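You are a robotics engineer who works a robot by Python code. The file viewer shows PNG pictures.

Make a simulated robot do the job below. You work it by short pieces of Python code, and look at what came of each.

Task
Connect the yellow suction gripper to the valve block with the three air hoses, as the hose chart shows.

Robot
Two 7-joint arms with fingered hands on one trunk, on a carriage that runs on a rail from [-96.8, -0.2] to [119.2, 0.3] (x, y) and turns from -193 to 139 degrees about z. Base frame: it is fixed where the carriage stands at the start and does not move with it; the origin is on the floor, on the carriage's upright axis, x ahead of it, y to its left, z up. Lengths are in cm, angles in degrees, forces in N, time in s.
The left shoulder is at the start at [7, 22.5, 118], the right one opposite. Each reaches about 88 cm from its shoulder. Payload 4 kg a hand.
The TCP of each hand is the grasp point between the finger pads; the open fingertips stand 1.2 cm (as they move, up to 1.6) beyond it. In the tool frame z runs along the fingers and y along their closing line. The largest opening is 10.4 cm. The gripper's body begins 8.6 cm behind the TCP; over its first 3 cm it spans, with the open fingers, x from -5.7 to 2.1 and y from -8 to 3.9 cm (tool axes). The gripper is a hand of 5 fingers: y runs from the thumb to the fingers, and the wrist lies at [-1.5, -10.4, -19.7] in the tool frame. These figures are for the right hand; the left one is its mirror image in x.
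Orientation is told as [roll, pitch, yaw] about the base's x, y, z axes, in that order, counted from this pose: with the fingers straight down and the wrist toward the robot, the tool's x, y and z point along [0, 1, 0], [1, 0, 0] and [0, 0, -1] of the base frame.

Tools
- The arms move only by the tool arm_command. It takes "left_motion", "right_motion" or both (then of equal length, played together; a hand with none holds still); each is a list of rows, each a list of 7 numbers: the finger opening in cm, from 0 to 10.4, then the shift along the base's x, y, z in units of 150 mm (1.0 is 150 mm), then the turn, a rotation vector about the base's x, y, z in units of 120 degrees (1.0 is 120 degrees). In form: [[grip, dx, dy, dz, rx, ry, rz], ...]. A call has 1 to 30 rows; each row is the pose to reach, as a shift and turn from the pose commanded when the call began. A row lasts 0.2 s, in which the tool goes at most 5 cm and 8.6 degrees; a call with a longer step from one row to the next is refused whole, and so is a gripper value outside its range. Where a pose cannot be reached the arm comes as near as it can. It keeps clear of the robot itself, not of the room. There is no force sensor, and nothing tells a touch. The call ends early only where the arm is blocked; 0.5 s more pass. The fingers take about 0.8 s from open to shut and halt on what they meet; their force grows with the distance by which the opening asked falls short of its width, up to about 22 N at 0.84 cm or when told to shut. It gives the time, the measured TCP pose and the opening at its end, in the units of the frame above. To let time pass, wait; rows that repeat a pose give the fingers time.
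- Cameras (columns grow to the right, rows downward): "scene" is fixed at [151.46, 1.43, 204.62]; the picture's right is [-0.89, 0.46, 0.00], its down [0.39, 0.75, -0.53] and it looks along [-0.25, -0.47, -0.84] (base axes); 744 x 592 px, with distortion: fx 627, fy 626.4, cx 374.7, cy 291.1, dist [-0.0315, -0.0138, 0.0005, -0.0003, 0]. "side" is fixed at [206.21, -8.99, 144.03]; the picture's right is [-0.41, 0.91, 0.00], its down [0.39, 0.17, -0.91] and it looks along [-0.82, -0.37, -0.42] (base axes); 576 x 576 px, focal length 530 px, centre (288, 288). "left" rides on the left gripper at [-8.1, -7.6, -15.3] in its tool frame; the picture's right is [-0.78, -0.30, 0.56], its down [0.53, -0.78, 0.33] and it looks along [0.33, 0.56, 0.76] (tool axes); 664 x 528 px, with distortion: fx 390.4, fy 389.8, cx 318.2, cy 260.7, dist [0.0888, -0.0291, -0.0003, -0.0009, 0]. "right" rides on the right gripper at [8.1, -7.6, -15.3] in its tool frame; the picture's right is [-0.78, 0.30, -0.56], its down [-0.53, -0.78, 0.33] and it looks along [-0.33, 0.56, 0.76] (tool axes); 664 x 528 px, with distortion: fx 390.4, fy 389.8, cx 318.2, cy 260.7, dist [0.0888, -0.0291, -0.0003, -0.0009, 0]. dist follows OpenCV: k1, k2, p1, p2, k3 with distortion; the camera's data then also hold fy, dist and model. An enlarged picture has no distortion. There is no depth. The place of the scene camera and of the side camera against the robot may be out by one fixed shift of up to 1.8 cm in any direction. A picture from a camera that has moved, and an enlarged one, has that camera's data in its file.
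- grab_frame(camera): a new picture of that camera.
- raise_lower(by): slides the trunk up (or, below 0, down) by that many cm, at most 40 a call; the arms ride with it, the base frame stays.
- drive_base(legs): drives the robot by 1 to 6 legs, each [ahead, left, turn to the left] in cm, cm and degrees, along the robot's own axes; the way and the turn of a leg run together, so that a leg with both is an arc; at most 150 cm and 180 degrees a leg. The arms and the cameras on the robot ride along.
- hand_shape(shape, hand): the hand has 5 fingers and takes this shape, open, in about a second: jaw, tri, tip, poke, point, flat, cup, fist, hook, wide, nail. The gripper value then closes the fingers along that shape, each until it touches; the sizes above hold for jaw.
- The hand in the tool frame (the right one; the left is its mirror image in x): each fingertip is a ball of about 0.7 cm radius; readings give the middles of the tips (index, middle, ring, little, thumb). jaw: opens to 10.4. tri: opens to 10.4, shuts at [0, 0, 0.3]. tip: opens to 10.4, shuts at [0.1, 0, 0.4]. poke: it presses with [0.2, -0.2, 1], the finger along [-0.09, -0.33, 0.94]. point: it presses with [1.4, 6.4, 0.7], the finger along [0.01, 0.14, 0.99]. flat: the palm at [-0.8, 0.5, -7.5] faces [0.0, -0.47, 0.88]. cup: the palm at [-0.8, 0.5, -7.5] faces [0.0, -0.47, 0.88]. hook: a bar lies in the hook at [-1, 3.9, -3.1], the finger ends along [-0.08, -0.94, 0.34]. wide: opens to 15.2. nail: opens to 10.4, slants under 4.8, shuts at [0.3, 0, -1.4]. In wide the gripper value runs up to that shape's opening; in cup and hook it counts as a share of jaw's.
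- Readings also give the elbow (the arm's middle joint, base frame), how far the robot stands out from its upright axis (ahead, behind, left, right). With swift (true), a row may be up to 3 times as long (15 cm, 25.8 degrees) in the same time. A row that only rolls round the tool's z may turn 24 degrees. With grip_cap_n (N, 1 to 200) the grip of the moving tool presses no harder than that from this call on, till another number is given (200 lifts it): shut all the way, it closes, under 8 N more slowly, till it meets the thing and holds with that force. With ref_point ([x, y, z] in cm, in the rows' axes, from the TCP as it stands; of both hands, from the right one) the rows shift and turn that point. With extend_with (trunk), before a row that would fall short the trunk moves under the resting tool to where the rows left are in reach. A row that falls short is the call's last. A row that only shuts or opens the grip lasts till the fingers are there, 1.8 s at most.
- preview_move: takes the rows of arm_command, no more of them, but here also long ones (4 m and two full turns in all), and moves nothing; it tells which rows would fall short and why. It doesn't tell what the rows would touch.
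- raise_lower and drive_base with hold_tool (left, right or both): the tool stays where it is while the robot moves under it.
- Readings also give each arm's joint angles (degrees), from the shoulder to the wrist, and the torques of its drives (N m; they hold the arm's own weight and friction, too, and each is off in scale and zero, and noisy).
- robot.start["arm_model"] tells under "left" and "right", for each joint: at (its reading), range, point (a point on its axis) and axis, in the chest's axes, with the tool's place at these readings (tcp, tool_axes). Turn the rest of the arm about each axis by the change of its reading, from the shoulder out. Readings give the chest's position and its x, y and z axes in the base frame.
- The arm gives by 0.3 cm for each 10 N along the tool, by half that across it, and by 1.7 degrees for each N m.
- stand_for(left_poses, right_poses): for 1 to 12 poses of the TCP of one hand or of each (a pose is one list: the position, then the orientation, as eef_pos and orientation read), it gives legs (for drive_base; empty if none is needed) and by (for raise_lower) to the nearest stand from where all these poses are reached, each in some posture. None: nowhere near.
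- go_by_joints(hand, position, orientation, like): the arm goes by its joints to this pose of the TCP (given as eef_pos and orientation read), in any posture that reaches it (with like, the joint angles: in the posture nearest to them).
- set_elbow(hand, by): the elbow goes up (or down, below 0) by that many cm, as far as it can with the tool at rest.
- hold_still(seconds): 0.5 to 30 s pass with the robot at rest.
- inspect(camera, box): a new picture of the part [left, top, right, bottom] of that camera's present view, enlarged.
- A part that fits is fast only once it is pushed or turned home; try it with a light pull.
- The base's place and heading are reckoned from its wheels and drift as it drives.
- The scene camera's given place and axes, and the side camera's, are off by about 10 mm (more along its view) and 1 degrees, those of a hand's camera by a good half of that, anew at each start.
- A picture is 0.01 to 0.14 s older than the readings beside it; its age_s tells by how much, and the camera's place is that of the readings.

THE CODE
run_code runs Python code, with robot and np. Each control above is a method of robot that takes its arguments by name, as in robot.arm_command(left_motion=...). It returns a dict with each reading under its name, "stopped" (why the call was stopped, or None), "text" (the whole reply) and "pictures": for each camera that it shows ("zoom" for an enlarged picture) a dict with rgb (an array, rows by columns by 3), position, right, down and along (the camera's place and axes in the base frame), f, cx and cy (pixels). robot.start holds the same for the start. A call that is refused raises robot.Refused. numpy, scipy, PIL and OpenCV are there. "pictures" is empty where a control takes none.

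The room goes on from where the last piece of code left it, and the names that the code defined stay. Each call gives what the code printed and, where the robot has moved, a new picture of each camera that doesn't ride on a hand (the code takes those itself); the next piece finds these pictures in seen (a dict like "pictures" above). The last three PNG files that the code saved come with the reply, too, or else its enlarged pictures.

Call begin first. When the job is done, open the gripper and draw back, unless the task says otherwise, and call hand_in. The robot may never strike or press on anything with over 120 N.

Request:
begin()

```text
The code runs in /workdir/runs/start0.
time_s: 0.0
left_eef_pos: [55.52, -5.08, 125.52]
left_orientation: [0.0, 0.1, 0.1]
left_finger_gap: 10.32
left_shape: jaw
left_fingertips: [[-0.55, 5.8, 0.29], [1.21, 5.9, 0.4], [2.75, 6.03, -0.05], [4.25, 5.7, -1.89], [-0.02, -5.88, 0.18]]
left_joint angles: [111.2, 6.4, -69.4, 78.8, 70.3, -104.6, 67.1]
left_joint torques: [18.31, 3.98, 6.31, -2.14, -0.79, 0.26, 0.19]
left_elbow: [38.47, 24.56, 130.92]
right_eef_pos: [30.68, -42.11, 120.53]
right_orientation: [-0.1, 0.0, -0.1]
right_finger_gap: 10.37
right_shape: jaw
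right_fingertips: [[0.65, 5.81, 0.26], [-1.11, 5.89, 0.32], [-2.8, 6.0, 0.03], [-4.3, 5.68, -1.84], [0.03, -5.89, 0.15]]
right_joint angles: [66.4, 120.1, -27.5, 126.4, 114.3, -79.1, 19.4]
right_joint torques: [-0.04, 6.55, 5.49, -3.24, -0.19, 0.62, 0.01]
right_elbow: [-7.18, -52.46, 126.26]
trunk travel left (down, up): [-67.5, 26.5]
robot x, y, heading: [-0.03, -0.34, -0.1]
stands out: [141.2, 118.9, 31.7, 59.9]
chest position: [0.06, -0.07, 118.05]
chest axes: [[1.0, 0.0, 0.0], [0.0, 1.0, 0.0], [0.0, 0.0, 1.0]]
at 0 s; pictures: scene, side
```

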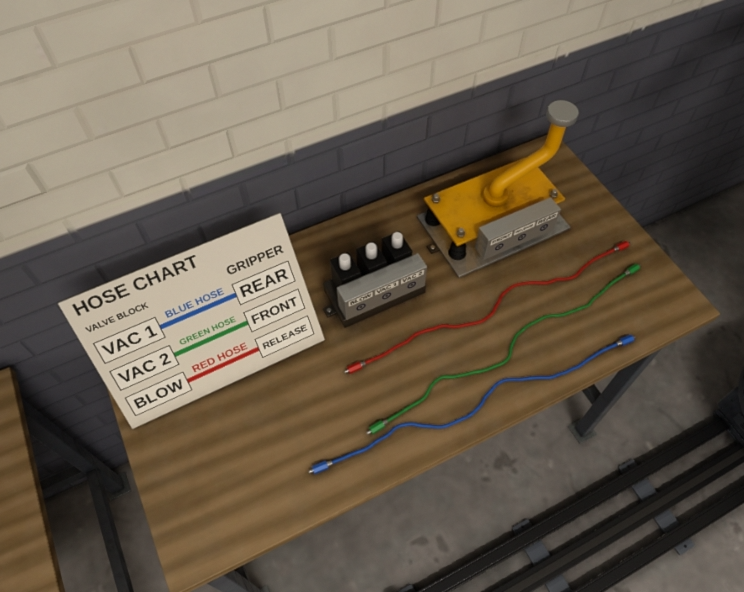

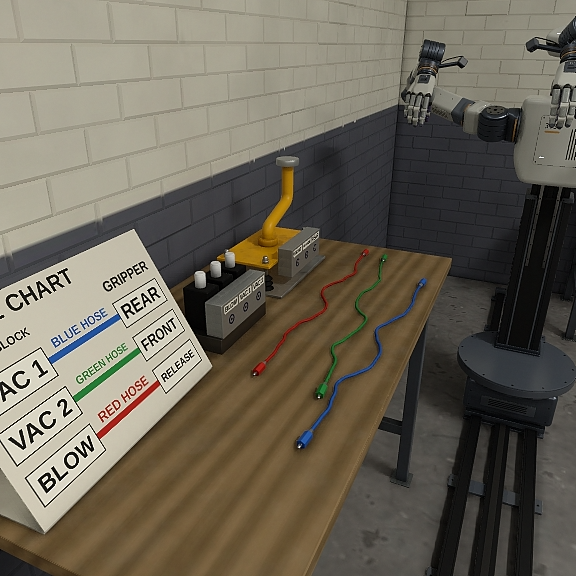

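```python
import json
from PIL import Image
print(robot.start.keys())
print(robot.start["arm_model"])
for k,v in robot.start["pictures"].items():
    print(k,{a:b for a,b in v.items() if a!='rgb'})
r=robot.inspect(camera="scene",box=[310,215,450,335]); Image.fromarray(r["pictures"]["zoom"]["rgb"]).save("a.png")
print(r["text"]); print({a:b for a,b in r["pictures"]["zoom"].items() if a!='rgb'})
r=robot.inspect(camera="scene",box=[450,170,590,290]); Image.fromarray(r["pictures"]["zoom"]["rgb"]).save("b.png")
r=robot.inspect(camera="side",box=[180,200,340,360]); Image.fromarray(r["pictures"]["zoom"]["rgb"]).save("c.png")
```

```text
dict_keys(['stopped', 'text', 'time_s', 'left_eef_pos', 'left_orientation', 'left_finger_gap', 'left_shape', 'left_fingertips', 'left_joint angles', 'left_joint torques', 'left_elbow', 'right_eef_pos', 'right_orientation', 'right_finger_gap', 'right_shape', 'right_fingertips', 'right_joint angles', 'right_joint torques', 'right_elbow', 'trunk travel left (down, up)', 'robot x, y, heading', 'stands out', 'chest position', 'chest axes', 'pictures', 'arm_model'])
{'left': {'at': [111.19, 6.38, -69.37, 78.8, 70.33, -104.63, 67.06], 'range': [[-66.0, 170.0], [-23.0, 147.0], [-147.0, 147.0], [2.0, 144.0], [-164.0, 164.0], [-115.0, 115.0], [-172.0, 172.0]], 'point': [[7.0, 15.5, 0.0], [7.0, 22.5, 0.0], [16.45, 23.63, 3.66], [38.44, 24.41, 12.95], [41.81, 15.87, 17.9], [45.07, -3.51, 27.23], [48.38, -3.51, 22.84]], 'axis': [[0.0, -1.0, 0.0], [-0.3615, 0.0, 0.9324], [-0.9266, -0.1111, -0.3592], [0.3748, -0.3502, -0.8584], [-0.1501, 0.8908, -0.4289], [-0.7353, -0.3906, -0.5538], [-0.6015, -0.0002, 0.7988]], 'slides': [False, False, False, False, False, False, False], 'tcp': [55.51, -5.01, 7.51], 'tool_axes': [[-0.0008, 1.0, -0.0003], [1.0, 0.0008, -0.0003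], [-0.0003, -0.0003, -1.0]]}, 'right': {'at': [66.43, 120.1, -27.53, 126.4, 114.27, -79.13, 19.44], 'range': [[-66.0, 170.0], [-23.0, 147.0], [-147.0, 147.0], [2.0, 144.0], [-164.0, 164.0], [-115.0, 115.0], [-172.0, 172.0]], 'point': [[7.0, -15.5, 0.0], [7.0, -22.5, 0.0], [2.31, -31.33, 2.05], [-7.19, -52.38, 8.12], [1.66, -50.7, 13.38], [20.22, -43.59, 22.23], [23.53, -43.59, 17.84]], 'axis': [[0.0, -1.0, 0.0], [-0.3998, 0.0, -0.9166], [-0.4597, -0.8651, 0.2005], [-0.5184, 0.4448, 0.7303], [0.8532, 0.3268, 0.4066], [0.2659, -0.943, 0.2001], [0.6016, 0.0001, -0.7988]], 'slides': [False, False, False, False, False, False, False], 'tcp': [30.66, -42.09, 2.5], 'tool_axes': [[0.0, 1.0, 0.0002], [1.0, 0.0, -0.0002], [-0.0002, 0.0002, -1.0]]}}
scene {'position': array([151.46,   1.43, 204.62]), 'right': array([-0.8874,  0.461 ,  0.    ]), 'down': array([ 0.3895,  0.7498, -0.5348]), 'along': array([-0.2465, -0.4746, -0.845 ]), 'f': 627.0, 'cx': 374.7, 'cy': 291.1, 'fy': 626.4, 'dist': array([-0.0315, -0.0138,  0.0005, -0.0003,  0.    ]), 'model': 'radial', 'age_s': 0.091}
right {'position': array([ 22.99, -33.99, 135.69]), 'right': array([ 0.2974, -0.7759,  0.5563]), 'down': array([-0.7768, -0.5355, -0.3314]), 'along': array([ 0.5551, -0.3336, -0.762 ]), 'f': 390.4, 'cx': 318.2, 'cy': 260.7, 'fy': 389.8, 'dist': array([ 0.0888, -0.0291, -0.0003, -0.0009,  0.    ]), 'model': 'radial', 'age_s': 0.094}
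left {'position': array([ 47.87, -13.23, 140.77]), 'right': array([-0.2948, -0.7769, -0.5564]), 'down': array([-0.7785,  0.533 , -0.3316]), 'along': array([ 0.5542,  0.3354, -0.7619]), 'f': 390.4, 'cx': 318.2, 'cy': 260.7, 'fy': 389.8, 'dist': array([ 0.0888, -0.0291, -0.0003, -0.0009,  0.    ]), 'model': 'radial', 'age_s': 0.07}
side {'position': array([206.21,  -8.99, 144.03]), 'right': array([-0.4121,  0.9112,  0.    ]), 'down': array([ 0.3871,  0.175 , -0.9053]), 'along': array([-0.8249, -0.373 , -0.4248]), 'f': 529.5, 'cx': 288.0, 'cy': 288.0, 'age_s': 0.087}
4.91 times; it has an f, cx and cy of its own
{'position': array([151.46,   1.43, 204.62]), 'right': array([-0.8874,  0.461 ,  0.    ]), 'down': array([ 0.3895,  0.7498, -0.5348]), 'along': array([-0.2465, -0.4746, -0.845 ]), 'f': 3076.5, 'cx': 345.8, 'cy': 374.2, 'age_s': 0.091}
at 0 s; pictures: a.png, b.png, c.png
```

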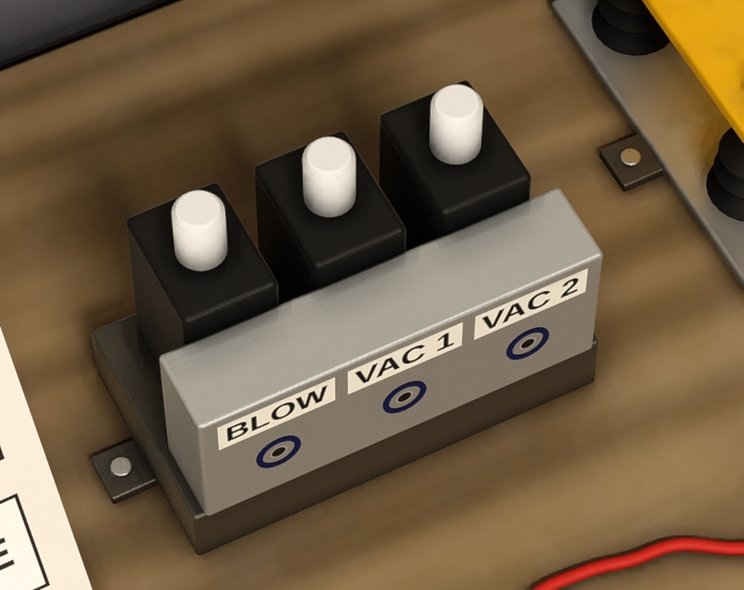

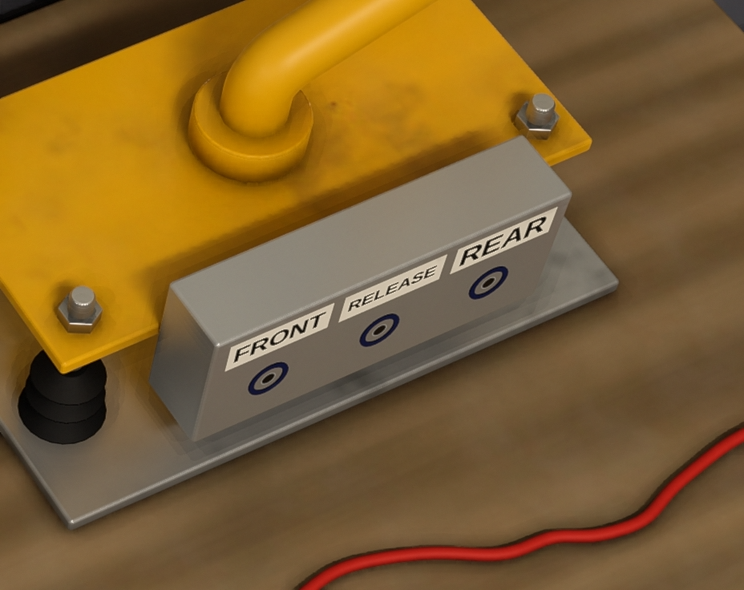

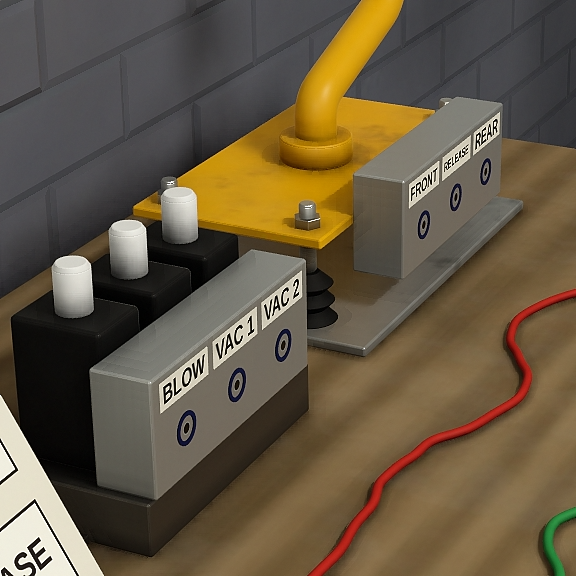

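```python
Z={}
def zoom(cam,box,name=None):
    r=robot.inspect(camera=cam,box=[int(b) for b in box]); p=r["pictures"]["zoom"]
    if name:
        Image.fromarray(p["rgb"]).save(name+".png"); Z[name]=p
    return p
pa=zoom("scene",[310,215,450,335]); pb=zoom("scene",[450,170,590,290]); pc=zoom("side",[180,200,340,360])
Z['a']=pa;Z['b']=pb;Z['c']=pc
zoom("scene",[50,200,340,440],"d")
zoom("scene",[295,350,435,480],"e")
zoom("side",[235,345,355,465],"f")
```

```text
at 0 s; pictures: d.png, e.png, f.png
```

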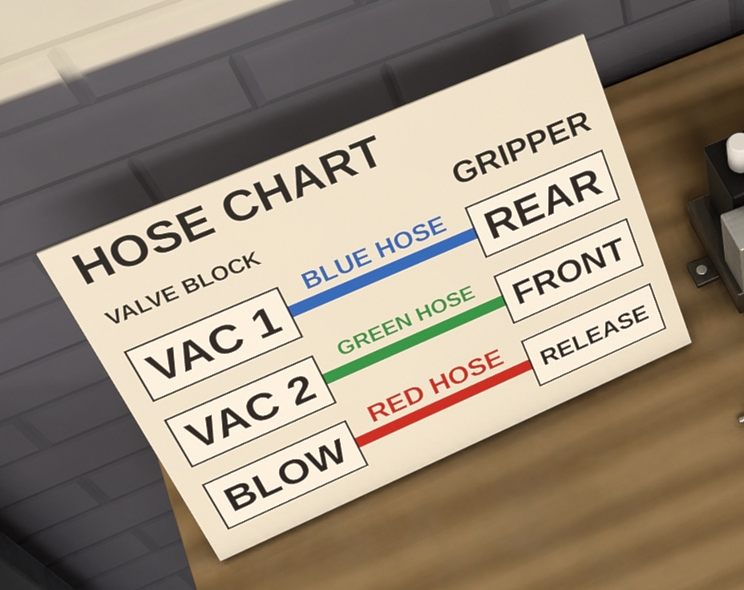

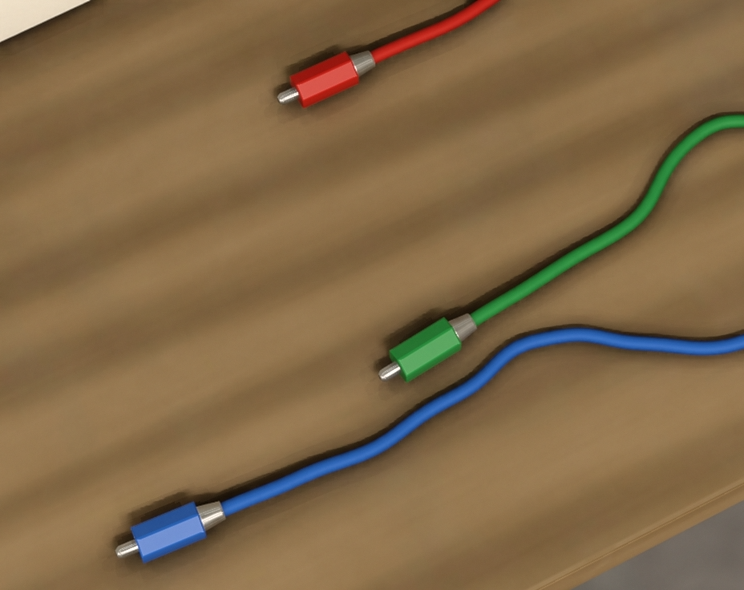

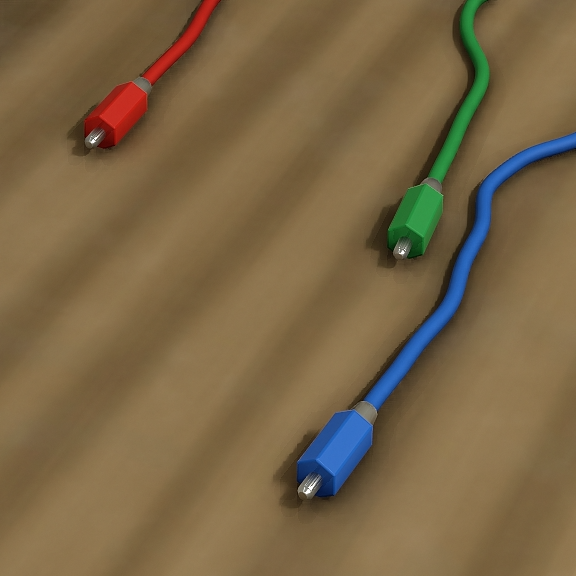

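```python
import cv2
np.set_printoptions(precision=2,suppress=True,linewidth=150)
def ray(p,u,v):
    if 'dist' in p:
        K=np.array([[p['f'],0,p['cx']],[0,p.get('fy',p['f']),p['cy']],[0,0,1.]])
        x,y=cv2.undistortPoints(np.array([[[u,v]]],float),K,np.array(p['dist'],float))[0,0]
    else:
        x=(u-p['cx'])/p['f']; y=(v-p['cy'])/p['f']
    d=np.array(p['along'])+x*np.array(p['right'])+y*np.array(p['down'])
    return np.array(p['position'],float),d/np.linalg.norm(d)
def tri(*obs):
    A=np.zeros((3,3));b=np.zeros(3);rs=[ray(*o) for o in obs]
    for o,d in rs:
        M=np.eye(3)-np.outer(d,d);A+=M;b+=M@o
    X=np.linalg.solve(A,b)
    return X,[round(float(np.linalg.norm(np.cross(X-o,d))),2) for o,d in rs]
def onpl(p,u,v,val,ax=2):
    o,d=ray(p,u,v); return o+d*(val-o[ax])/d[ax]
def proj(p,X):
    X=np.array(X,float)-np.array(p['position']); c=np.array([X@p['right'],X@p['down'],X@p['along']])
    x,y=c[0]/c[2],c[1]/c[2]
    if 'dist' in p:
        k1,k2,p1,p2,k3=p['dist'];r2=x*x+y*y;s=1+k1*r2+k2*r2*r2+k3*r2**3
        x,y=x*s+2*p1*x*y+p2*(r2+2*x*x),y*s+p1*(r2+2*y*y)+2*p2*x*y
    return np.array([p['cx']+p['f']*x,p['cy']+p.get('fy',p['f'])*y])
for n,a,b in [('BLOW',('a',278,452),('c',186,427)),('VAC1',('a',404,397),('c',237,384)),('VAC2',('a',527,343),('c',283,345)),
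 ('FRONT',('b',268,378),('c',423,224)),('REL',('b',379,330),('c',456,197)),('REAR',('b',488,282),('c',485,171)),
 ('red tip',('e',281,98),('f',90,142)),('red back',('e',373,58),('f',146,80)),
 ('gr tip',('e',382,375),('f',400,253)),('gr back',('e',473,321),('f',434,181)),
 ('bl tip',('e',119,552),('f',305,492)),('bl back',('e',222,510),('f',370,406)),
 ('vb top corner',('a',201,427),('c',150,383)),('vb top corner2',('a',601,254),('c',305,260)),('vb bottom',('a',199,553),('c',151,556)),
 ('g top',('b',219,346),('c',403,181)),('g top2',('b',570,194),('c',502,103)),('plate',('b',72,529),('c',364,356)),('plate2',('b',618,290),('c',522,208))]:
    print(n,*tri((Z[a[0]],)+a[1:],(Z[b[0]],)+b[1:]))
zoom("scene",[560,225,700,355],"g")
zoom("side",[345,235,445,335],"h")
```

```text
BLOW [122.87 -59.68  91.65] [0.17, 0.17]
VAC1 [116.77 -59.66  91.6 ] [0.18, 0.18]
VAC2 [110.65 -59.69  91.49] [0.18, 0.18]
FRONT [ 88.16 -59.74  91.25] [0.1, 0.1]
REL [ 82.   -59.7   91.16] [0.11, 0.11]
REAR [ 75.8  -59.78  91.07] [0.07, 0.07]
red tip [131.37 -50.33  85.75] [0.26, 0.26]
red back [126.76 -50.1   86.01] [0.24, 0.24]
gr tip [133.3  -36.32  85.98] [0.33, 0.33]
gr back [128.68 -36.67  86.12] [0.28, 0.28]
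bl tip [146.56 -34.52  86.03] [0.37, 0.37]
bl back [142.   -34.07  86.24] [0.37, 0.37]
vb top corner [126.25 -59.8   96.07] [0.18, 0.18]
vb top corner2 [107.23 -59.77  95.96] [0.18, 0.18]
vb bottom [126.63 -60.22  84.97] [0.21, 0.21]
g top [ 91.65 -59.77  95.8 ] [0.07, 0.07]
g top2 [ 72.48 -59.77  95.63] [0.08, 0.08]
plate [ 97.55 -60.14  84.69] [0.11, 0.11]
plate2 [ 65.78 -60.18  84.2 ] [0.01, 0.01]
at 0 s; pictures: g.png, h.png
```

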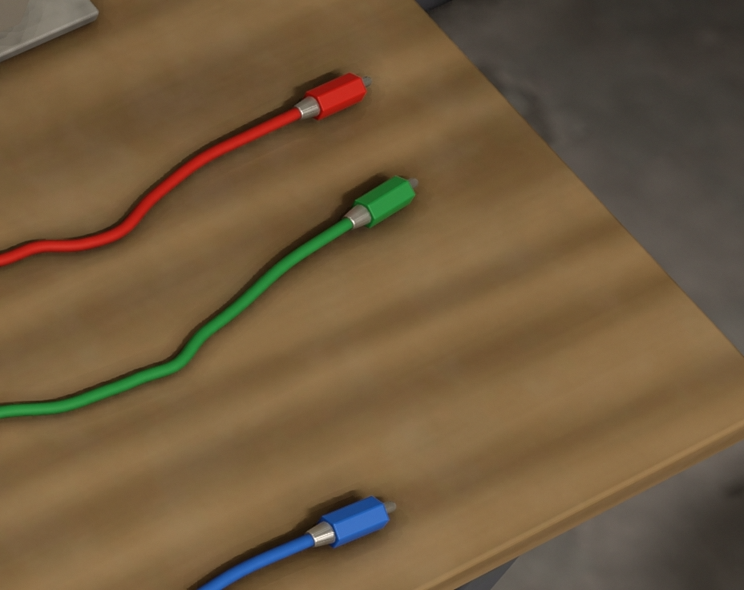

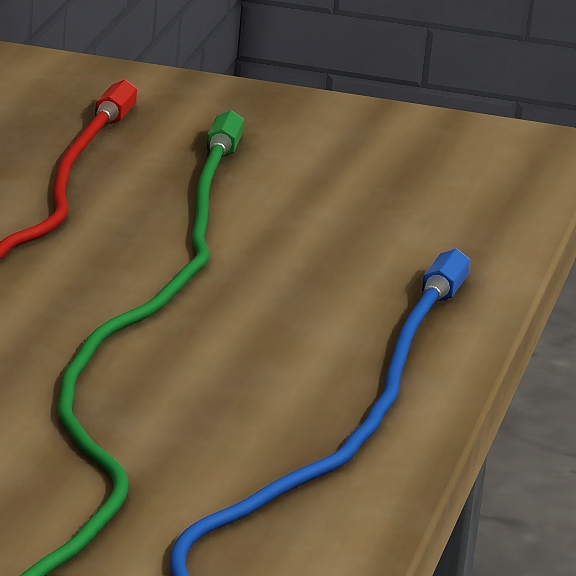

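```python
S=robot.start['pictures']['scene'];D=robot.start['pictures']['side']
for n,a,b in [('chart TR',(281,214),(134,229)),('chart BR',(324,340),(211,368)),('chart BL',(133,428),(45,533)),('handle top',(563,111),(287,158)),('table corner',(719,314),(452,259)),('sil',(345,261),(199,273))]:
    print(n,*tri((S,)+a,(D,)+b))
for n,a,b in [('red',(301,112),(106,115)),('gr',(350,221),(219,149)),('bl',(312,540),(434,292))]:
    print(n,*tri((Z['g'],)+a,(Z['h'],)+b))
print(onpl(S,170,590,85),onpl(S,566,144,84),onpl(S,292,236,85),onpl(Z['a'],630,157,85),onpl(Z['a'],120,467,85.3))
for h,poses in [('right',[[131,-50,86,0,0,-90],[145,-34,86,0,0,-90],[123,-56,91.5,0,0,180],[110,-56,91.5,0,0,180]]),('left',[[58,-48,86,0,0,-90],[65,-28,86,0,0,-90],[88,-56,91.5,0,0,0],[76,-56,91.5,0,0,0]])]:
    r=robot.stand_for(**{h+'_poses':poses}); print(r['text'])
```

```text
chart TR [132.21 -74.09 112.01] [0.06, 0.06]
chart BR [131.96 -59.52  85.04] [0.17, 0.17]
chart BL [174.17 -59.14  84.8 ] [0.24, 0.24]
handle top [ 68.83 -71.36 113.74] [0.06, 0.06]
table corner [ 50.28 -25.13  83.96] [0.07, 0.07]
sil [123.21 -66.29 100.76] [0.19, 0.19]
red [ 60.61 -49.82  84.97] [0.07, 0.07]
gr [ 62.85 -43.17  85.  ] [0.09, 0.09]
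bl [ 76.68 -29.43  85.41] [0.09, 0.09]
[176.89 -27.3   85.  ] [ 48.95 -84.21  84.  ] [126.92 -88.74  85.  ] [ 98.71 -70.43  85.  ] [127.96 -65.89  85.3 ]
legs: [[89.76, 0.22, 0.0]]
by: 0.0
legs: [[37.26, 0.09, 0.0], [0.0, 0.0, -90.0]]
by: 10.0
at 0 s; pictures: scene, side
```

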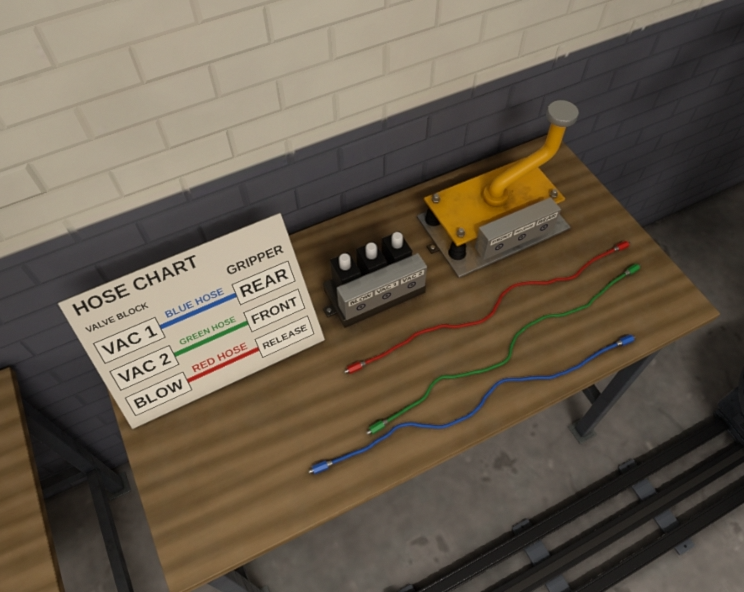

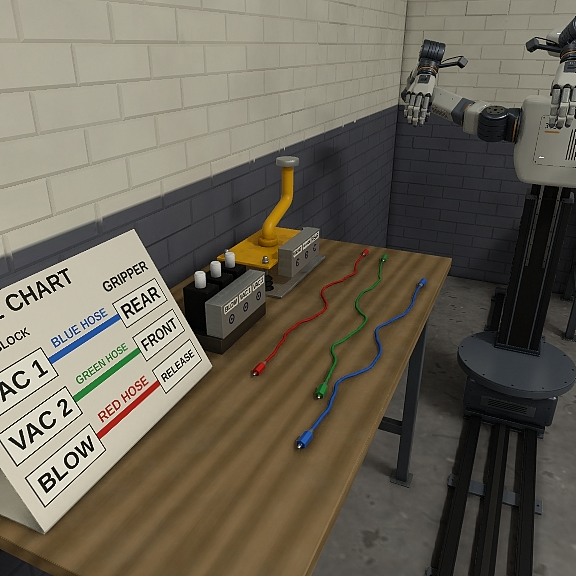

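```python
from scipy.spatial.transform import Rotation as Rot
r=robot.raise_lower(by=10); print(r['stopped'])
r=robot.drive_base(legs=[[100,0.3,0],[0,0,-90]]); print(r['text']); st=r
for c in ['left','right']:
    p=robot.grab_frame(camera=c)['pictures'][c]; Image.fromarray(p['rgb']).save(c+'.png'); Z[c+'0']=p
```

```text
None
time_s: 10.6
left_eef_pos: [95.17, -55.34, 135.58]
left_orientation: [0.2, 0.0, -88.9]
left_finger_gap: 10.32
left_shape: jaw
left_fingertips: [[-0.55, 5.8, 0.29], [1.21, 5.9, 0.4], [2.75, 6.03, -0.05], [4.25, 5.7, -1.89], [-0.02, -5.88, 0.18]]
left_joint angles: [111.4, 6.3, -69.4, 78.6, 70.4, -104.7, 66.9]
left_joint torques: [17.85, 3.43, 6.55, -2.19, -0.88, 0.28, 0.23]
left_elbow: [124.26, -37.67, 140.7]
right_eef_pos: [57.71, -31.1, 130.45]
right_orientation: [0.1, 0.0, -89.1]
right_finger_gap: 10.37
right_shape: jaw
right_fingertips: [[0.65, 5.81, 0.26], [-1.11, 5.89, 0.32], [-2.8, 6.0, 0.03], [-4.3, 5.68, -1.84], [0.03, -5.89, 0.15]]
right_joint angles: [66.3, 120.1, -27.3, 126.3, 114.4, -79.2, 19.4]
right_joint torques: [-0.42, 6.66, 5.74, -3.45, -0.17, 0.53, 0.0]
right_elbow: [46.8, 6.55, 135.99]
trunk travel left (down, up): [-77.4, 16.6]
robot x, y, heading: [99.6, 0.08, -88.9]
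stands out: [63.1, 22.8, 42.0, 218.3]
chest position: [99.32, 0.23, 127.84]
chest axes: [[0.0163, -0.9999, 0.0002], [0.9999, 0.0163, 0.0004], [-0.0004, 0.0002, 1.0]]
at 11 s; pictures: scene, side, left.png, right.png
```

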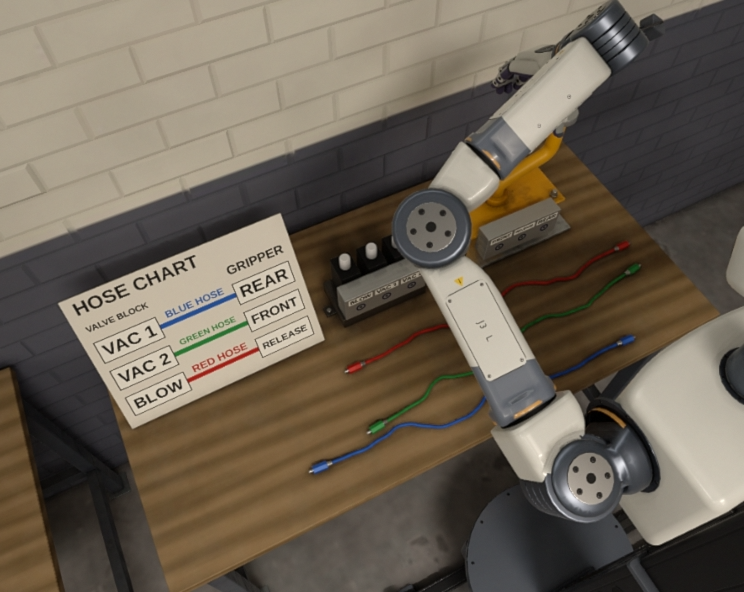

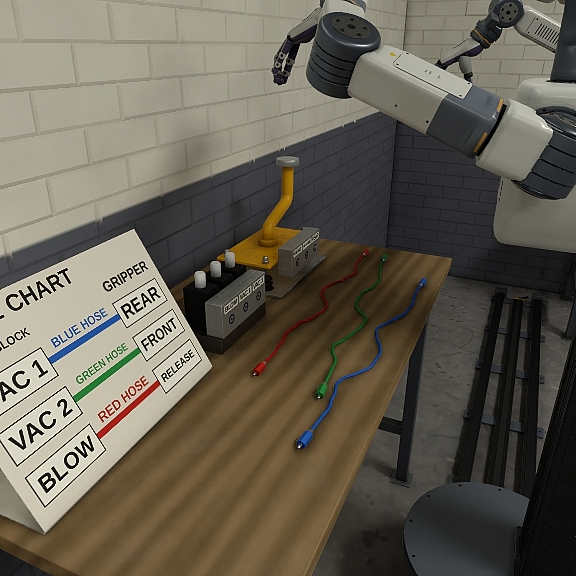

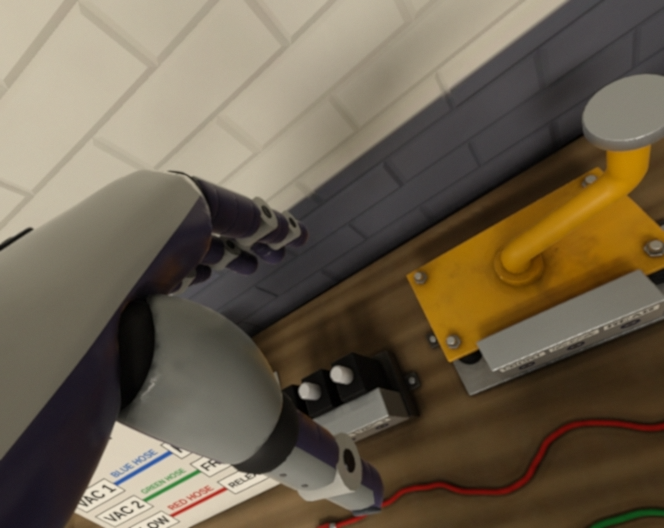

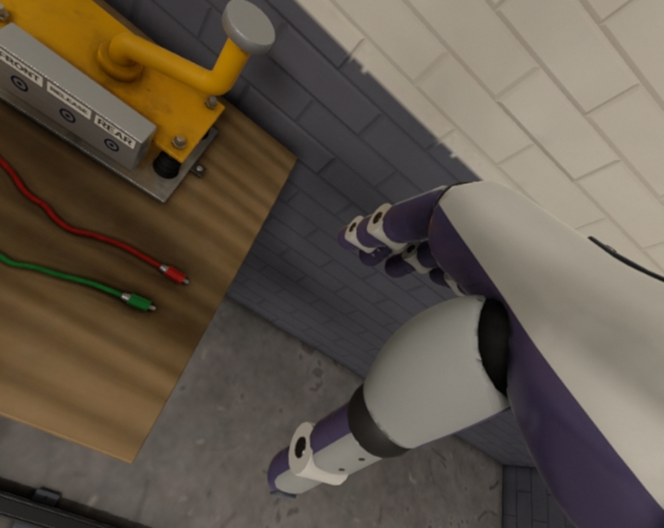

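```python
from scipy.optimize import least_squares
R0=np.array([[0,1,0],[1,0,0],[0,0,-1.]]).T
def o2R(o): return Rot.from_euler('xyz',o,degrees=True).as_matrix()@R0
def R2o(R): return Rot.from_matrix(R@R0.T).as_euler('xyz',degrees=True)
AM=robot.start['arm_model']
def fk(h,q):
    m=AM[h];R=np.eye(3);t=np.zeros(3);pts=[]
    for i in range(7):
        a=np.array(m['axis'][i]);a=a/np.linalg.norm(a);p=np.array(m['point'][i])
        pts.append(R@p+t)
        Ri=Rot.from_rotvec(a*np.radians(q[i]-m['at'][i])).as_matrix()
        t=R@(p-Ri@p)+t;R=R@Ri
    return R@np.array(m['tcp'])+t,R@np.array(m['tool_axes']).T,np.array(pts)
def upd(r):
    global st
    st=r
    if r.get('stopped'): print('STOPPED:',r['stopped'])
    return r
def pose(h,s=None):
    s=s or st
    return np.array(s[h+'_eef_pos'],float),o2R(s[h+'_orientation'])
for h in ['left','right']:
    p,R,_=fk(h,st[h+'_joint angles']);C=np.array(st['chest axes']).T
    print(C@p+st['chest position'],R2o(C@R))
ims=[]
for sh in ['tri','tip']:
    upd(robot.hand_shape(shape=sh,hand='right')); print(sh,st['right_fingertips'])
    for g in [4,1.7]:
        upd(robot.arm_command(right_motion=[[g,0,0,0,0,0,0]])); print(g,st['right_finger_gap'],st['right_fingertips'])
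    ims.append(robot.grab_frame(camera='right')['pictures']['right']['rgb'])
Image.fromarray(np.hstack(ims)).save('a.png')
print(st['text'])
```

```text
[ 95.22 -55.34 135.5 ] [  0.12  -0.04 -89.03]
[ 57.75 -31.1  130.41] [  0.05  -0.01 -89.02]
tri [[0.85, 5.79, 0.35], [-0.94, 5.85, 0.38], [-2.49, -0.71, -5.2], [-3.69, -0.87, -5.68], [0.03, -5.89, 0.15]]
4 3.89 [[0.93, 2.55, 0.37], [-0.95, 2.69, 0.46], [-2.36, -0.64, -5.58], [-3.75, -0.81, -6.19], [-0.01, -2.67, 0.3]]
1.7 1.55 [[0.8, 1.47, 0.4], [-0.91, 1.46, 0.44], [-2.52, -0.72, -5.54], [-3.59, -0.7, -6.2], [-0.07, -1.51, 0.31]]
tip [[0.18, 5.64, 0.25], [-0.87, -0.22, -4.48], [-2.52, -0.72, -5.54], [-3.59, -0.7, -6.2], [0.01, -5.82, 0.19]]
4 3.86 [[0.01, 2.72, 0.37], [-1.0, -0.41, -4.68], [-2.52, -0.72, -5.54], [-3.59, -0.7, -6.2], [-0.07, -2.78, 0.28]]
1.7 1.76 [[0.09, 1.4, 0.37], [-1.0, -0.41, -4.68], [-2.46, -0.72, -5.55], [-3.59, -0.7, -6.2], [0.06, -1.52, 0.2]]
time_s: 18.9
left_eef_pos: [95.29, -55.42, 135.47]
left_orientation: [0.1, 0.0, -88.9]
left_finger_gap: 10.32
left_shape: jaw
left_fingertips: [[-0.55, 5.8, 0.29], [1.21, 5.9, 0.4], [2.75, 6.03, -0.05], [4.25, 5.7, -1.89], [-0.02, -5.88, 0.18]]
left_joint angles: [111.3, 6.3, -69.3, 78.6, 70.4, -104.7, 66.9]
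left_joint torques: [18.15, 3.6, 6.02, -2.04, -0.81, 0.22, 0.23]
left_elbow: [124.45, -37.77, 140.87]
right_eef_pos: [57.79, -31.22, 130.48]
right_orientation: [0.0, 0.0, -89.0]
right_finger_gap: 1.76
right_shape: tip
right_fingertips: [[0.09, 1.4, 0.37], [-1.0, -0.41, -4.68], [-2.46, -0.72, -5.55], [-3.59, -0.7, -6.2], [0.06, -1.52, 0.2]]
right_joint angles: [66.3, 120.1, -27.2, 126.2, 114.4, -79.3, 19.4]
right_joint torques: [-0.07, 6.44, 5.57, -3.25, -0.19, 0.59, 0.01]
right_elbow: [46.68, 6.53, 135.88]
right joints allow a turn about the tool's z of: [160.0, -90.0]
trunk travel left (down, up): [-77.4, 16.6]
robot x, y, heading: [99.6, 0.08, -88.8]
stands out: [63.1, 22.8, 42.0, 218.3]
chest position: [99.38, 0.22, 127.81]
chest axes: [[0.0173, -0.9998, 0.0], [0.9998, 0.0173, 0.0], [0.0, 0.0, 1.0]]
at 19 s; pictures: scene, side, a.png
```

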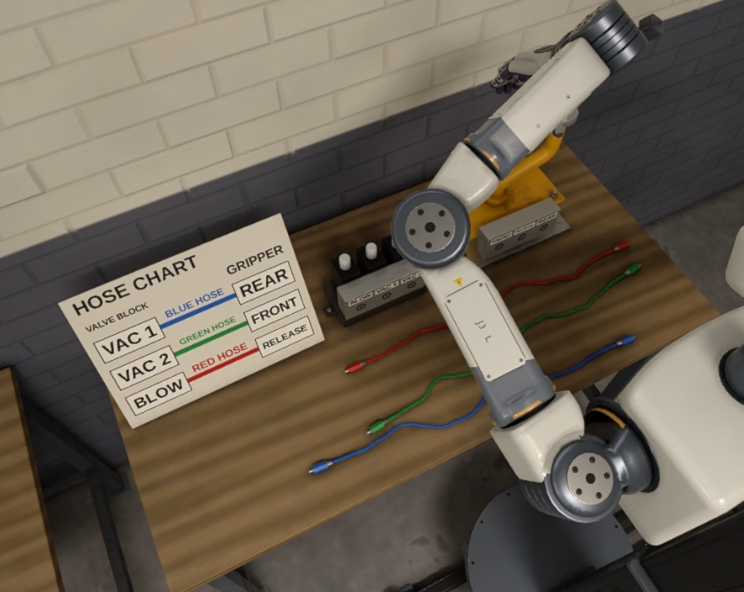

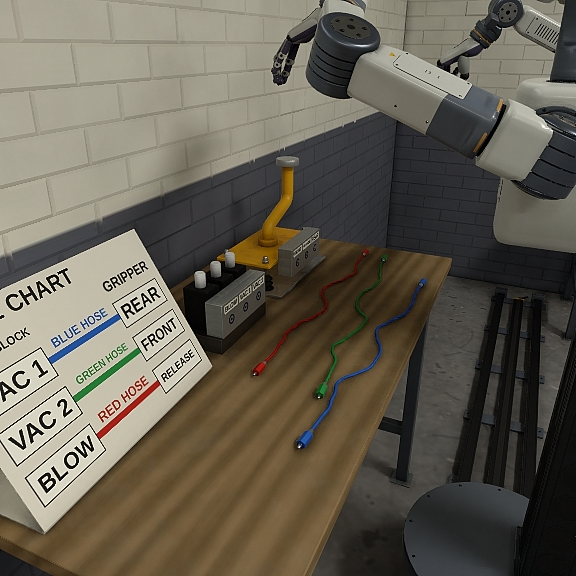

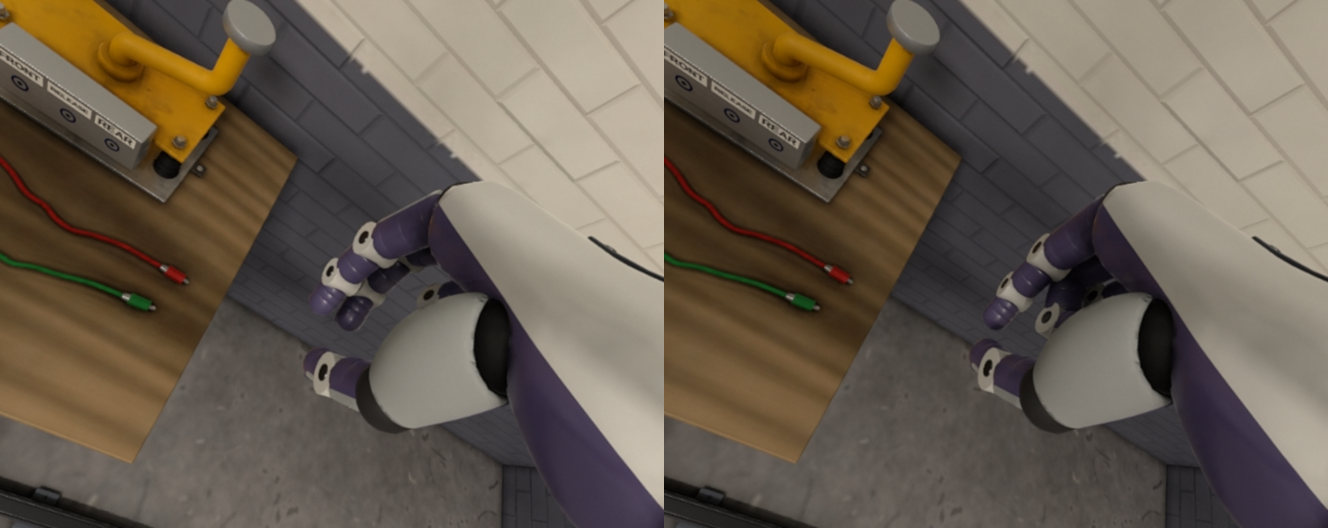

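```python
def chest(x,hd,z): return np.array([x,0.2,z]),Rot.from_euler('z',hd,degrees=True).as_matrix()
def ik(h,P,R,cp,C,q0,w=0.01):
    lo,hi=np.array(AM[h]['range']).T;mid=(lo+hi)/2;half=(hi-lo)/2
    Pl=C.T@(np.array(P)-cp);Rl=C.T@R
    def f(q):
        p,Rq,_=fk(h,q)
        return np.r_[p-Pl,Rot.from_matrix(Rq@Rl.T).as_rotvec()*30,0.15*((q-mid)/half)**3]
    s=least_squares(f,np.clip(q0,lo+1,hi-1),bounds=(lo,hi),max_nfev=60)
    q=s.x;e=np.linalg.norm(s.fun[:6]);m=np.min(np.minimum(q-lo,hi-q))
    return q,e,m,C@fk(h,q)[2][3]+cp
import time;t=time.time()
q0=np.array(st['right_joint angles'])
for x,hd,z in [(118,-90,118),(118,-90,128),(118,-70,125),(118,-110,125),(118,-50,125)]:
    cp,C=chest(x,hd,z);print(x,hd,z);q=q0
    for P,o in [([145,-34,86],[0,0,-90]),([131,-50,86],[0,0,-90]),([123,-57,91.5],[0,0,180]),([111,-57,91.5],[0,0,180])]:
        q,e,m,el=ik('right',P,o2R(o),cp,C,q);print('  ',q.round(),round(e,2),round(m),el.round())
print(time.time()-t)
```

```text
118 -90 118
   [  54.  -23.  -90.   87.   18. -107.   96.] 1.81 0 [111. -31. 100.]
   [ 75.  -0. -96.  92.  38. -88.  96.] 0.01 23 [ 98. -40. 109.]
   [  92.  -17. -110.   47.   88. -109.  151.] 0.0 6 [107. -39. 118.]
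   [ 100.    3. -119.   73.   94. -101.  155.] 0.0 14 [ 96. -40. 123.]
118 -90 128
   [ 37. -23. -90.  75.  -0. -97.  90.] 0.75 0 [111. -25. 104.]
   [ 52.  -1. -86.  83.  15. -85.  84.] 0.0 22 [ 98. -34. 107.]
   [  75.  -19. -100.   36.   65. -107.  147.] 0.0 4 [108. -37. 119.]
   [  84.    3. -112.   66.   78. -101.  155.] 0.0 14 [ 96. -41. 123.]
118 -70 125
   [  23.  -14.  -65.   91.  -23. -108.   77.] 0.0 7 [113. -24.  95.]
   [ 24.   8. -46. 104. -11. -98.  62.] 0.0 17 [101. -29.  95.]
   [  36.  -23.    3.   72.  -60. -115.   98.] 3.99 0 [118. -28. 101.]
   [  30.  -22.   12.   91.  -69. -115.   79.] 0.0 0 [117. -26.  99.]
118 -110 125
   [ 19. -23. -90.  85. -16. -87.  70.] 6.98 0 [105. -13.  96.]
   [ 52. -23. -88.  67.  17. -78.  72.] 0.0 0 [100. -27. 106.]
   [  72.  -23.  -90.   55.   51. -108.  144.] 8.52 0 [ 99. -31. 115.]
   [  73.  -23.  -90.   43.   48. -108.  134.] 1.23 0 [ 99. -31. 116.]
118 -50 125
   [   7.  -11.  -41.  106.  -43. -107.   65.] 0.0 8 [115. -19.  92.]
   [  3.   5. -14. 119. -25. -97.  46.] 0.0 18 [106. -24.  91.]
   [  34.  -23.   27.   95.  -77. -115.   83.] 0.0 0 [127. -26. 100.]
   [  29.  -18.   36.  109.  -74. -110.   67.] 0.0 5 [123. -27.  97.]
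3.816987991333008
at 19 s; pictures: none, as the robot has not moved
```

```python
def plugR(h,az,tilt=0,roll=0):
    # az: azimuth the plug tip points to; tilt: fingers lean toward the tip; roll: about plug axis (wrist goes to the finger side)
    s=1 if h=='right' else -1
    a=np.array([np.cos(np.radians(az)),np.sin(np.radians(az)),0]);dn=np.array([0,0,-1.])
    y=np.cross(dn,s*a)
    c,sn=np.cos(np.radians(roll)),np.sin(np.radians(roll))
    dn2=c*dn-sn*y;y2=c*y+sn*dn
    ct,stt=np.cos(np.radians(tilt)),np.sin(np.radians(tilt))
    z=ct*dn2+stt*a;x=np.cross(y2,z)
    return np.array([x,y2,z]).T
print(R2o(plugR('right',0)),R2o(plugR('left',180)),R2o(plugR('right',-90)),R2o(plugR('left',-90)))
print(plugR('right',-90,0,30)@np.array([-1.5,-10.4,-19.7]),plugR('left',-90,0,30)@np.array([1.5,-10.4,-19.7]))
for tilt in [0,15,40]:
  for x,hd,z in [(118,-90,125),(118,-75,125)]:
    cp,C=chest(x,hd,z);print(tilt,x,hd,z);q=q0
    for P,az,ro in [([145,-34,86],0,0),([131,-50,86],0,0),([123,-57,91.5],-90,30),([111,-57,91.5],-90,30)]:
        q,e,m,el=ik('right',P,plugR('right',az,tilt,ro),cp,C,q);print('  ',q.round(),round(e,2),round(m),el.round())
```

```text
[  0.   0. -90.] [  0.   0. -90.] [  0.   0. 180.] [0. 0. 0.]
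[-0.84  1.5  22.26] [ 0.84  1.5  22.26]
0 118 -90 125
   [  41.  -23.  -90.   79.    4. -101.   91.] 0.96 0 [111. -27. 102.]
   [ 59.  -0. -90.  86.  22. -87.  89.] 0.0 23 [ 98. -36. 108.]
   [  63.    2.  -66.   69.   52. -105.  148.] 0.0 10 [ 96. -37. 110.]
   [ 76.  24. -89.  83.  74. -90. 150.] 0.0 22 [ 84. -38. 117.]
0 118 -75 125
   [  32.  -14.  -75.   87.  -11. -108.   85.] 0.0 7 [113. -27.  98.]
   [ 37.  11. -62.  99.   2. -98.  75.] 0.0 17 [ 99. -34.  99.]
   [  63.   26.  -70.   87.   63. -103.  160.] 0.01 12 [ 93. -43. 111.]
   [ 77.  47. -91.  98.  77. -87. 158.] 0.0 14 [ 82. -42. 119.]
15 118 -90 125
   [ 31. -17. -83.  88.  -8. -91.  91.] 0.0 6 [107. -23.  98.]
   [ 48.   7. -79.  93.  14. -77.  87.] 0.0 30 [ 93. -32. 103.]
   [  53.    2.  -61.   81.   33. -107.  157.] 0.0 8 [ 96. -35. 106.]
   [ 60.  25. -71.  94.  49. -98. 160.] 0.0 12 [ 83. -35. 110.]
15 118 -75 125
   [ 24.  -8. -71.  97. -17. -97.  88.] 0.0 15 [108. -24.  95.]
   [ 30.  17. -56. 106.   3. -84.  78.] 0.0 31 [ 94. -31.  97.]
   [  26.  -17.   -8.   97.  -27. -115.  113.] 0.0 0 [112. -25.  97.]
   [  22.  -14.    7.  108.  -29. -115.   95.] 0.0 0 [110. -24.  95.]
40 118 -90 125
   [ 19.  -5. -77.  97. -16. -66.  98.] 0.0 18 [100. -18.  93.]
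   [ 31.  14. -63.  98.  10. -52.  85.] 0.0 37 [ 89. -25.  97.]
   [  26.  -13.  -41.   90.  -23. -102.  148.] 0.0 10 [104. -22.  96.]
   [ 18.  -5. -27. 105. -22. -99. 132.] 0.0 16 [ 99. -19.  93.]
40 118 -75 125
   [ 13.   3. -66. 106. -23. -70. 100.] 0.0 26 [100. -20.  92.]
   [ 16.  23. -45. 109.   5. -55.  83.] 0.0 35 [ 89. -25.  95.]
   [  16.  -10.  -23.  104.  -33. -103.  139.] 0.0 12 [107. -21.  93.]
   [   8.   -4.   -9.  117.  -27. -100.  126.] 0.0 15 [102. -18.  92.]
at 19 s; pictures: none, as the robot has not moved
```

```python
G={'left':10.4,'right':1.7}
def rows_for(h,wps,v=3.0,w=7.0,start=None):
    # wps: list of (P,R,g); returns rows relative to present pose
    p0,Rr0=start or pose(h);rows=[];pc,Rc,gc=p0,Rr0,G[h]
    for P,R,g in wps:
        P=pc if P is None else np.array(P,float);R=Rc if R is None else R;g=gc if g is None else g
        rv=Rot.from_matrix(R@Rc.T).as_rotvec()
        n=max(1,int(np.ceil(max(np.linalg.norm(P-pc)/v,np.degrees(np.linalg.norm(rv))/w))))
        for i in range(1,n+1):
            s=i/n;Ri=Rot.from_rotvec(rv*s).as_matrix()@Rc
            rows.append((g,pc+(P-pc)*s,Ri))
        pc,Rc,gc=P,R,g
    return rows
def enc(rows,p0,Rr0): return [[float(g)]+list(map(float,(P-p0)/15))+list(map(float,np.degrees(Rot.from_matrix(R@Rr0.T).as_rotvec())/120)) for g,P,R in rows]
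def path(h,wps,v=3.0,w=7.0,**kw):
    rows=rows_for(h,wps,v,w);p0,Rr0=pose(h)
    i=0
    while i<len(rows):
        n=min(30,len(rows)-i)
        while n>1 and max(np.linalg.norm(Rot.from_matrix(R@Rr0.T).as_rotvec()) for _,_,R in rows[i:i+n])>np.radians(115): n-=1
        ch=rows[i:i+n]
        r=upd(robot.arm_command(**{h+'_motion':enc(ch,p0,Rr0)},**kw));G[h]=ch[-1][0]
        if r['stopped']: break
        p0,Rr0=ch[-1][1],ch[-1][2];i+=n
    p,R=pose(h)
    print(h,'at',p,R2o(R),'err',round(np.linalg.norm(p-rows[-1][1]),2),round(np.degrees(np.linalg.norm(Rot.from_matrix(R@rows[-1][2].T).as_rotvec())),1),'gap',st[h+'_finger_gap'],'q',np.round(st[h+'_joint angles']),'elb',np.round(st[h+'_elbow']))
    return not r['stopped']
def mv(h,P=None,R=None,g=None,v=3.0,w=7.0,**kw): return path(h,[(P,R,g)],v,w,**kw)
def rel(h,d=(0,0,0),rv=(0,0,0),g=None,n=None,**kw):
    d=np.array(d,float);rv=np.array(rv,float);g=G[h] if g is None else g
    n=n or max(1,int(np.ceil(max(np.linalg.norm(d)/1.5,np.linalg.norm(rv)/4))))
    rows=[[float(g)]+list(map(float,d*i/n/15))+list(map(float,rv*i/n/120)) for i in range(1,n+1)]
    r=upd(robot.arm_command(**{h+'_motion':rows},**kw));G[h]=g
    p,R=pose(h);print(h,'at',p,R2o(R),'gap',st[h+'_finger_gap']);return not r['stopped']
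def prev(h,wps):
    rows=rows_for(h,wps,10,20);print(robot.preview_move(**{h+'_motion':enc(rows,*pose(h))})['text'])
def grab(c,name=None):
    r=robot.grab_frame(camera=c);p=r['pictures'][c];p['st']=st
    if name: Image.fromarray(p['rgb']).save(name+'.png');Z[name]=p
    return p
upd(robot.hand_shape(shape='tri',hand='right'));upd(robot.hand_shape(shape='tri',hand='left'));G['right']=10.4
mv('left',[138,-38,135],o2R([0,0,-90]),g=4)
mv('right',[70,-38,125],o2R([0,0,-90]),g=4)
upd(robot.drive_base(legs=[[0,18,0],[0,0,9]]));print(st['text'])
```

```text
left at [137.95 -37.92 135.11] [ -0.3  -0.3 -90. ] err 0.14 0.4 gap 3.91 q [ 116.   81.  -62.  116.   97. -106.   35.] elb [155. -12. 132.]
right at [ 70.06 -37.79 125.11] [  0.3   0.  -90.1] err 0.24 0.3 gap 3.9 q [ 20. 114.  11. 138. 100. -68.  53.] elb [ 46.  -5. 142.]
time_s: 29.2
left_eef_pos: [161.97, -31.45, 134.98]
left_orientation: [-0.4, -0.1, -80.9]
left_finger_gap: 3.91
left_shape: tri
left_fingertips: [[-0.86, 2.72, 0.42], [0.86, 2.72, 0.35], [2.46, -0.66, -5.49], [3.68, -0.85, -6.19], [0.06, -2.67, 0.26]]
left_joint angles: [115.8, 81.1, -61.8, 116.0, 96.6, -105.6, 34.9]
left_joint torques: [7.55, -3.58, 5.12, -3.4, -0.42, 0.59, 0.25]
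left_elbow: [174.6, -2.96, 131.97]
right_eef_pos: [94.85, -41.77, 125.19]
right_orientation: [0.0, -0.1, -81.0]
right_finger_gap: 3.92
right_shape: tri
right_fingertips: [[0.89, 2.72, 0.36], [-0.89, 2.7, 0.44], [-2.52, -0.69, -5.54], [-3.76, -0.83, -6.25], [-0.04, -2.77, 0.31]]
right_joint angles: [20.2, 114.5, 10.5, 137.7, 100.4, -68.2, 52.5]
right_joint torques: [2.52, 13.35, 5.41, -4.11, -0.54, 0.4, 0.04]
right_elbow: [65.83, -12.74, 141.84]
trunk travel left (down, up): [-77.3, 16.7]
robot x, y, heading: [117.71, 0.61, -80.2]
stands out: [45.1, 52.9, 63.0, 235.1]
chest position: [117.7, 0.3, 127.86]
chest axes: [[0.1735, -0.9848, -0.0001], [0.9848, 0.1735, -0.0014], [0.0014, 0.0001, 1.0]]
at 29 s; pictures: scene, side
```

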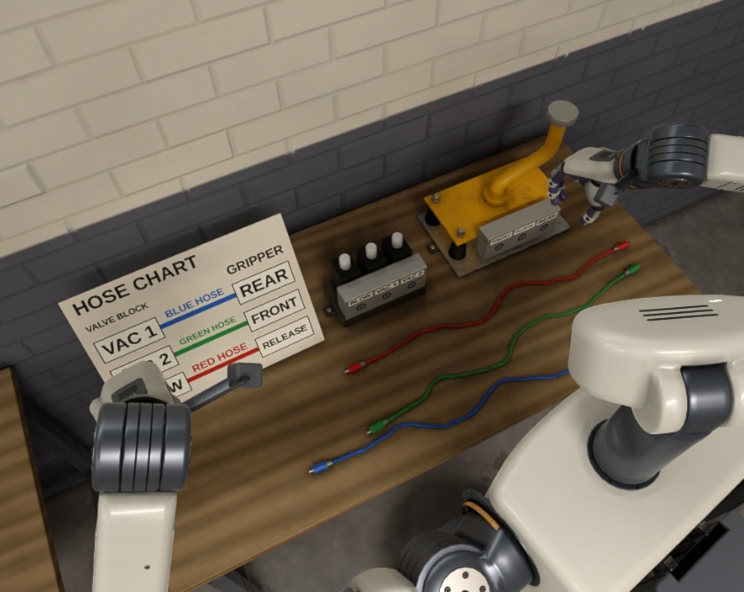

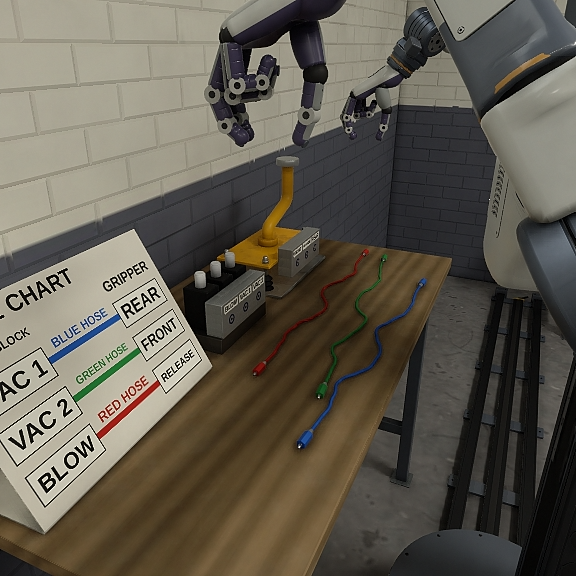

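```python
PORT={'BLOW':np.array([122.87,-59.68,91.65]),'VAC1':np.array([116.77,-59.66,91.6]),'VAC2':np.array([110.65,-59.69,91.49]),'FRONT':np.array([88.16,-59.74,91.25]),'REL':np.array([82,-59.7,91.16]),'REAR':np.array([75.8,-59.78,91.07])}
mv('right',[106,-45,102],o2R([0,0,-90]))
p=grab('right','a')
for k,X in PORT.items(): print(k,proj(p,X))
```

```text
right at [ 98.41 -43.12 117.25] [  0.    0.  -83.7] err 17.14 6.3 gap 3.92 q [ -2. 122.  15. 144.  81. -56.  76.] elb [ 69. -18. 146.]
BLOW [ 64.08 114.98]
VAC1 [119.  157.8]
VAC2 [168.6  196.42]
FRONT [315.44 311.49]
REL [348.88 338.56]
REAR [380.92 363.61]
at 31 s; pictures: scene, side, a.png
```

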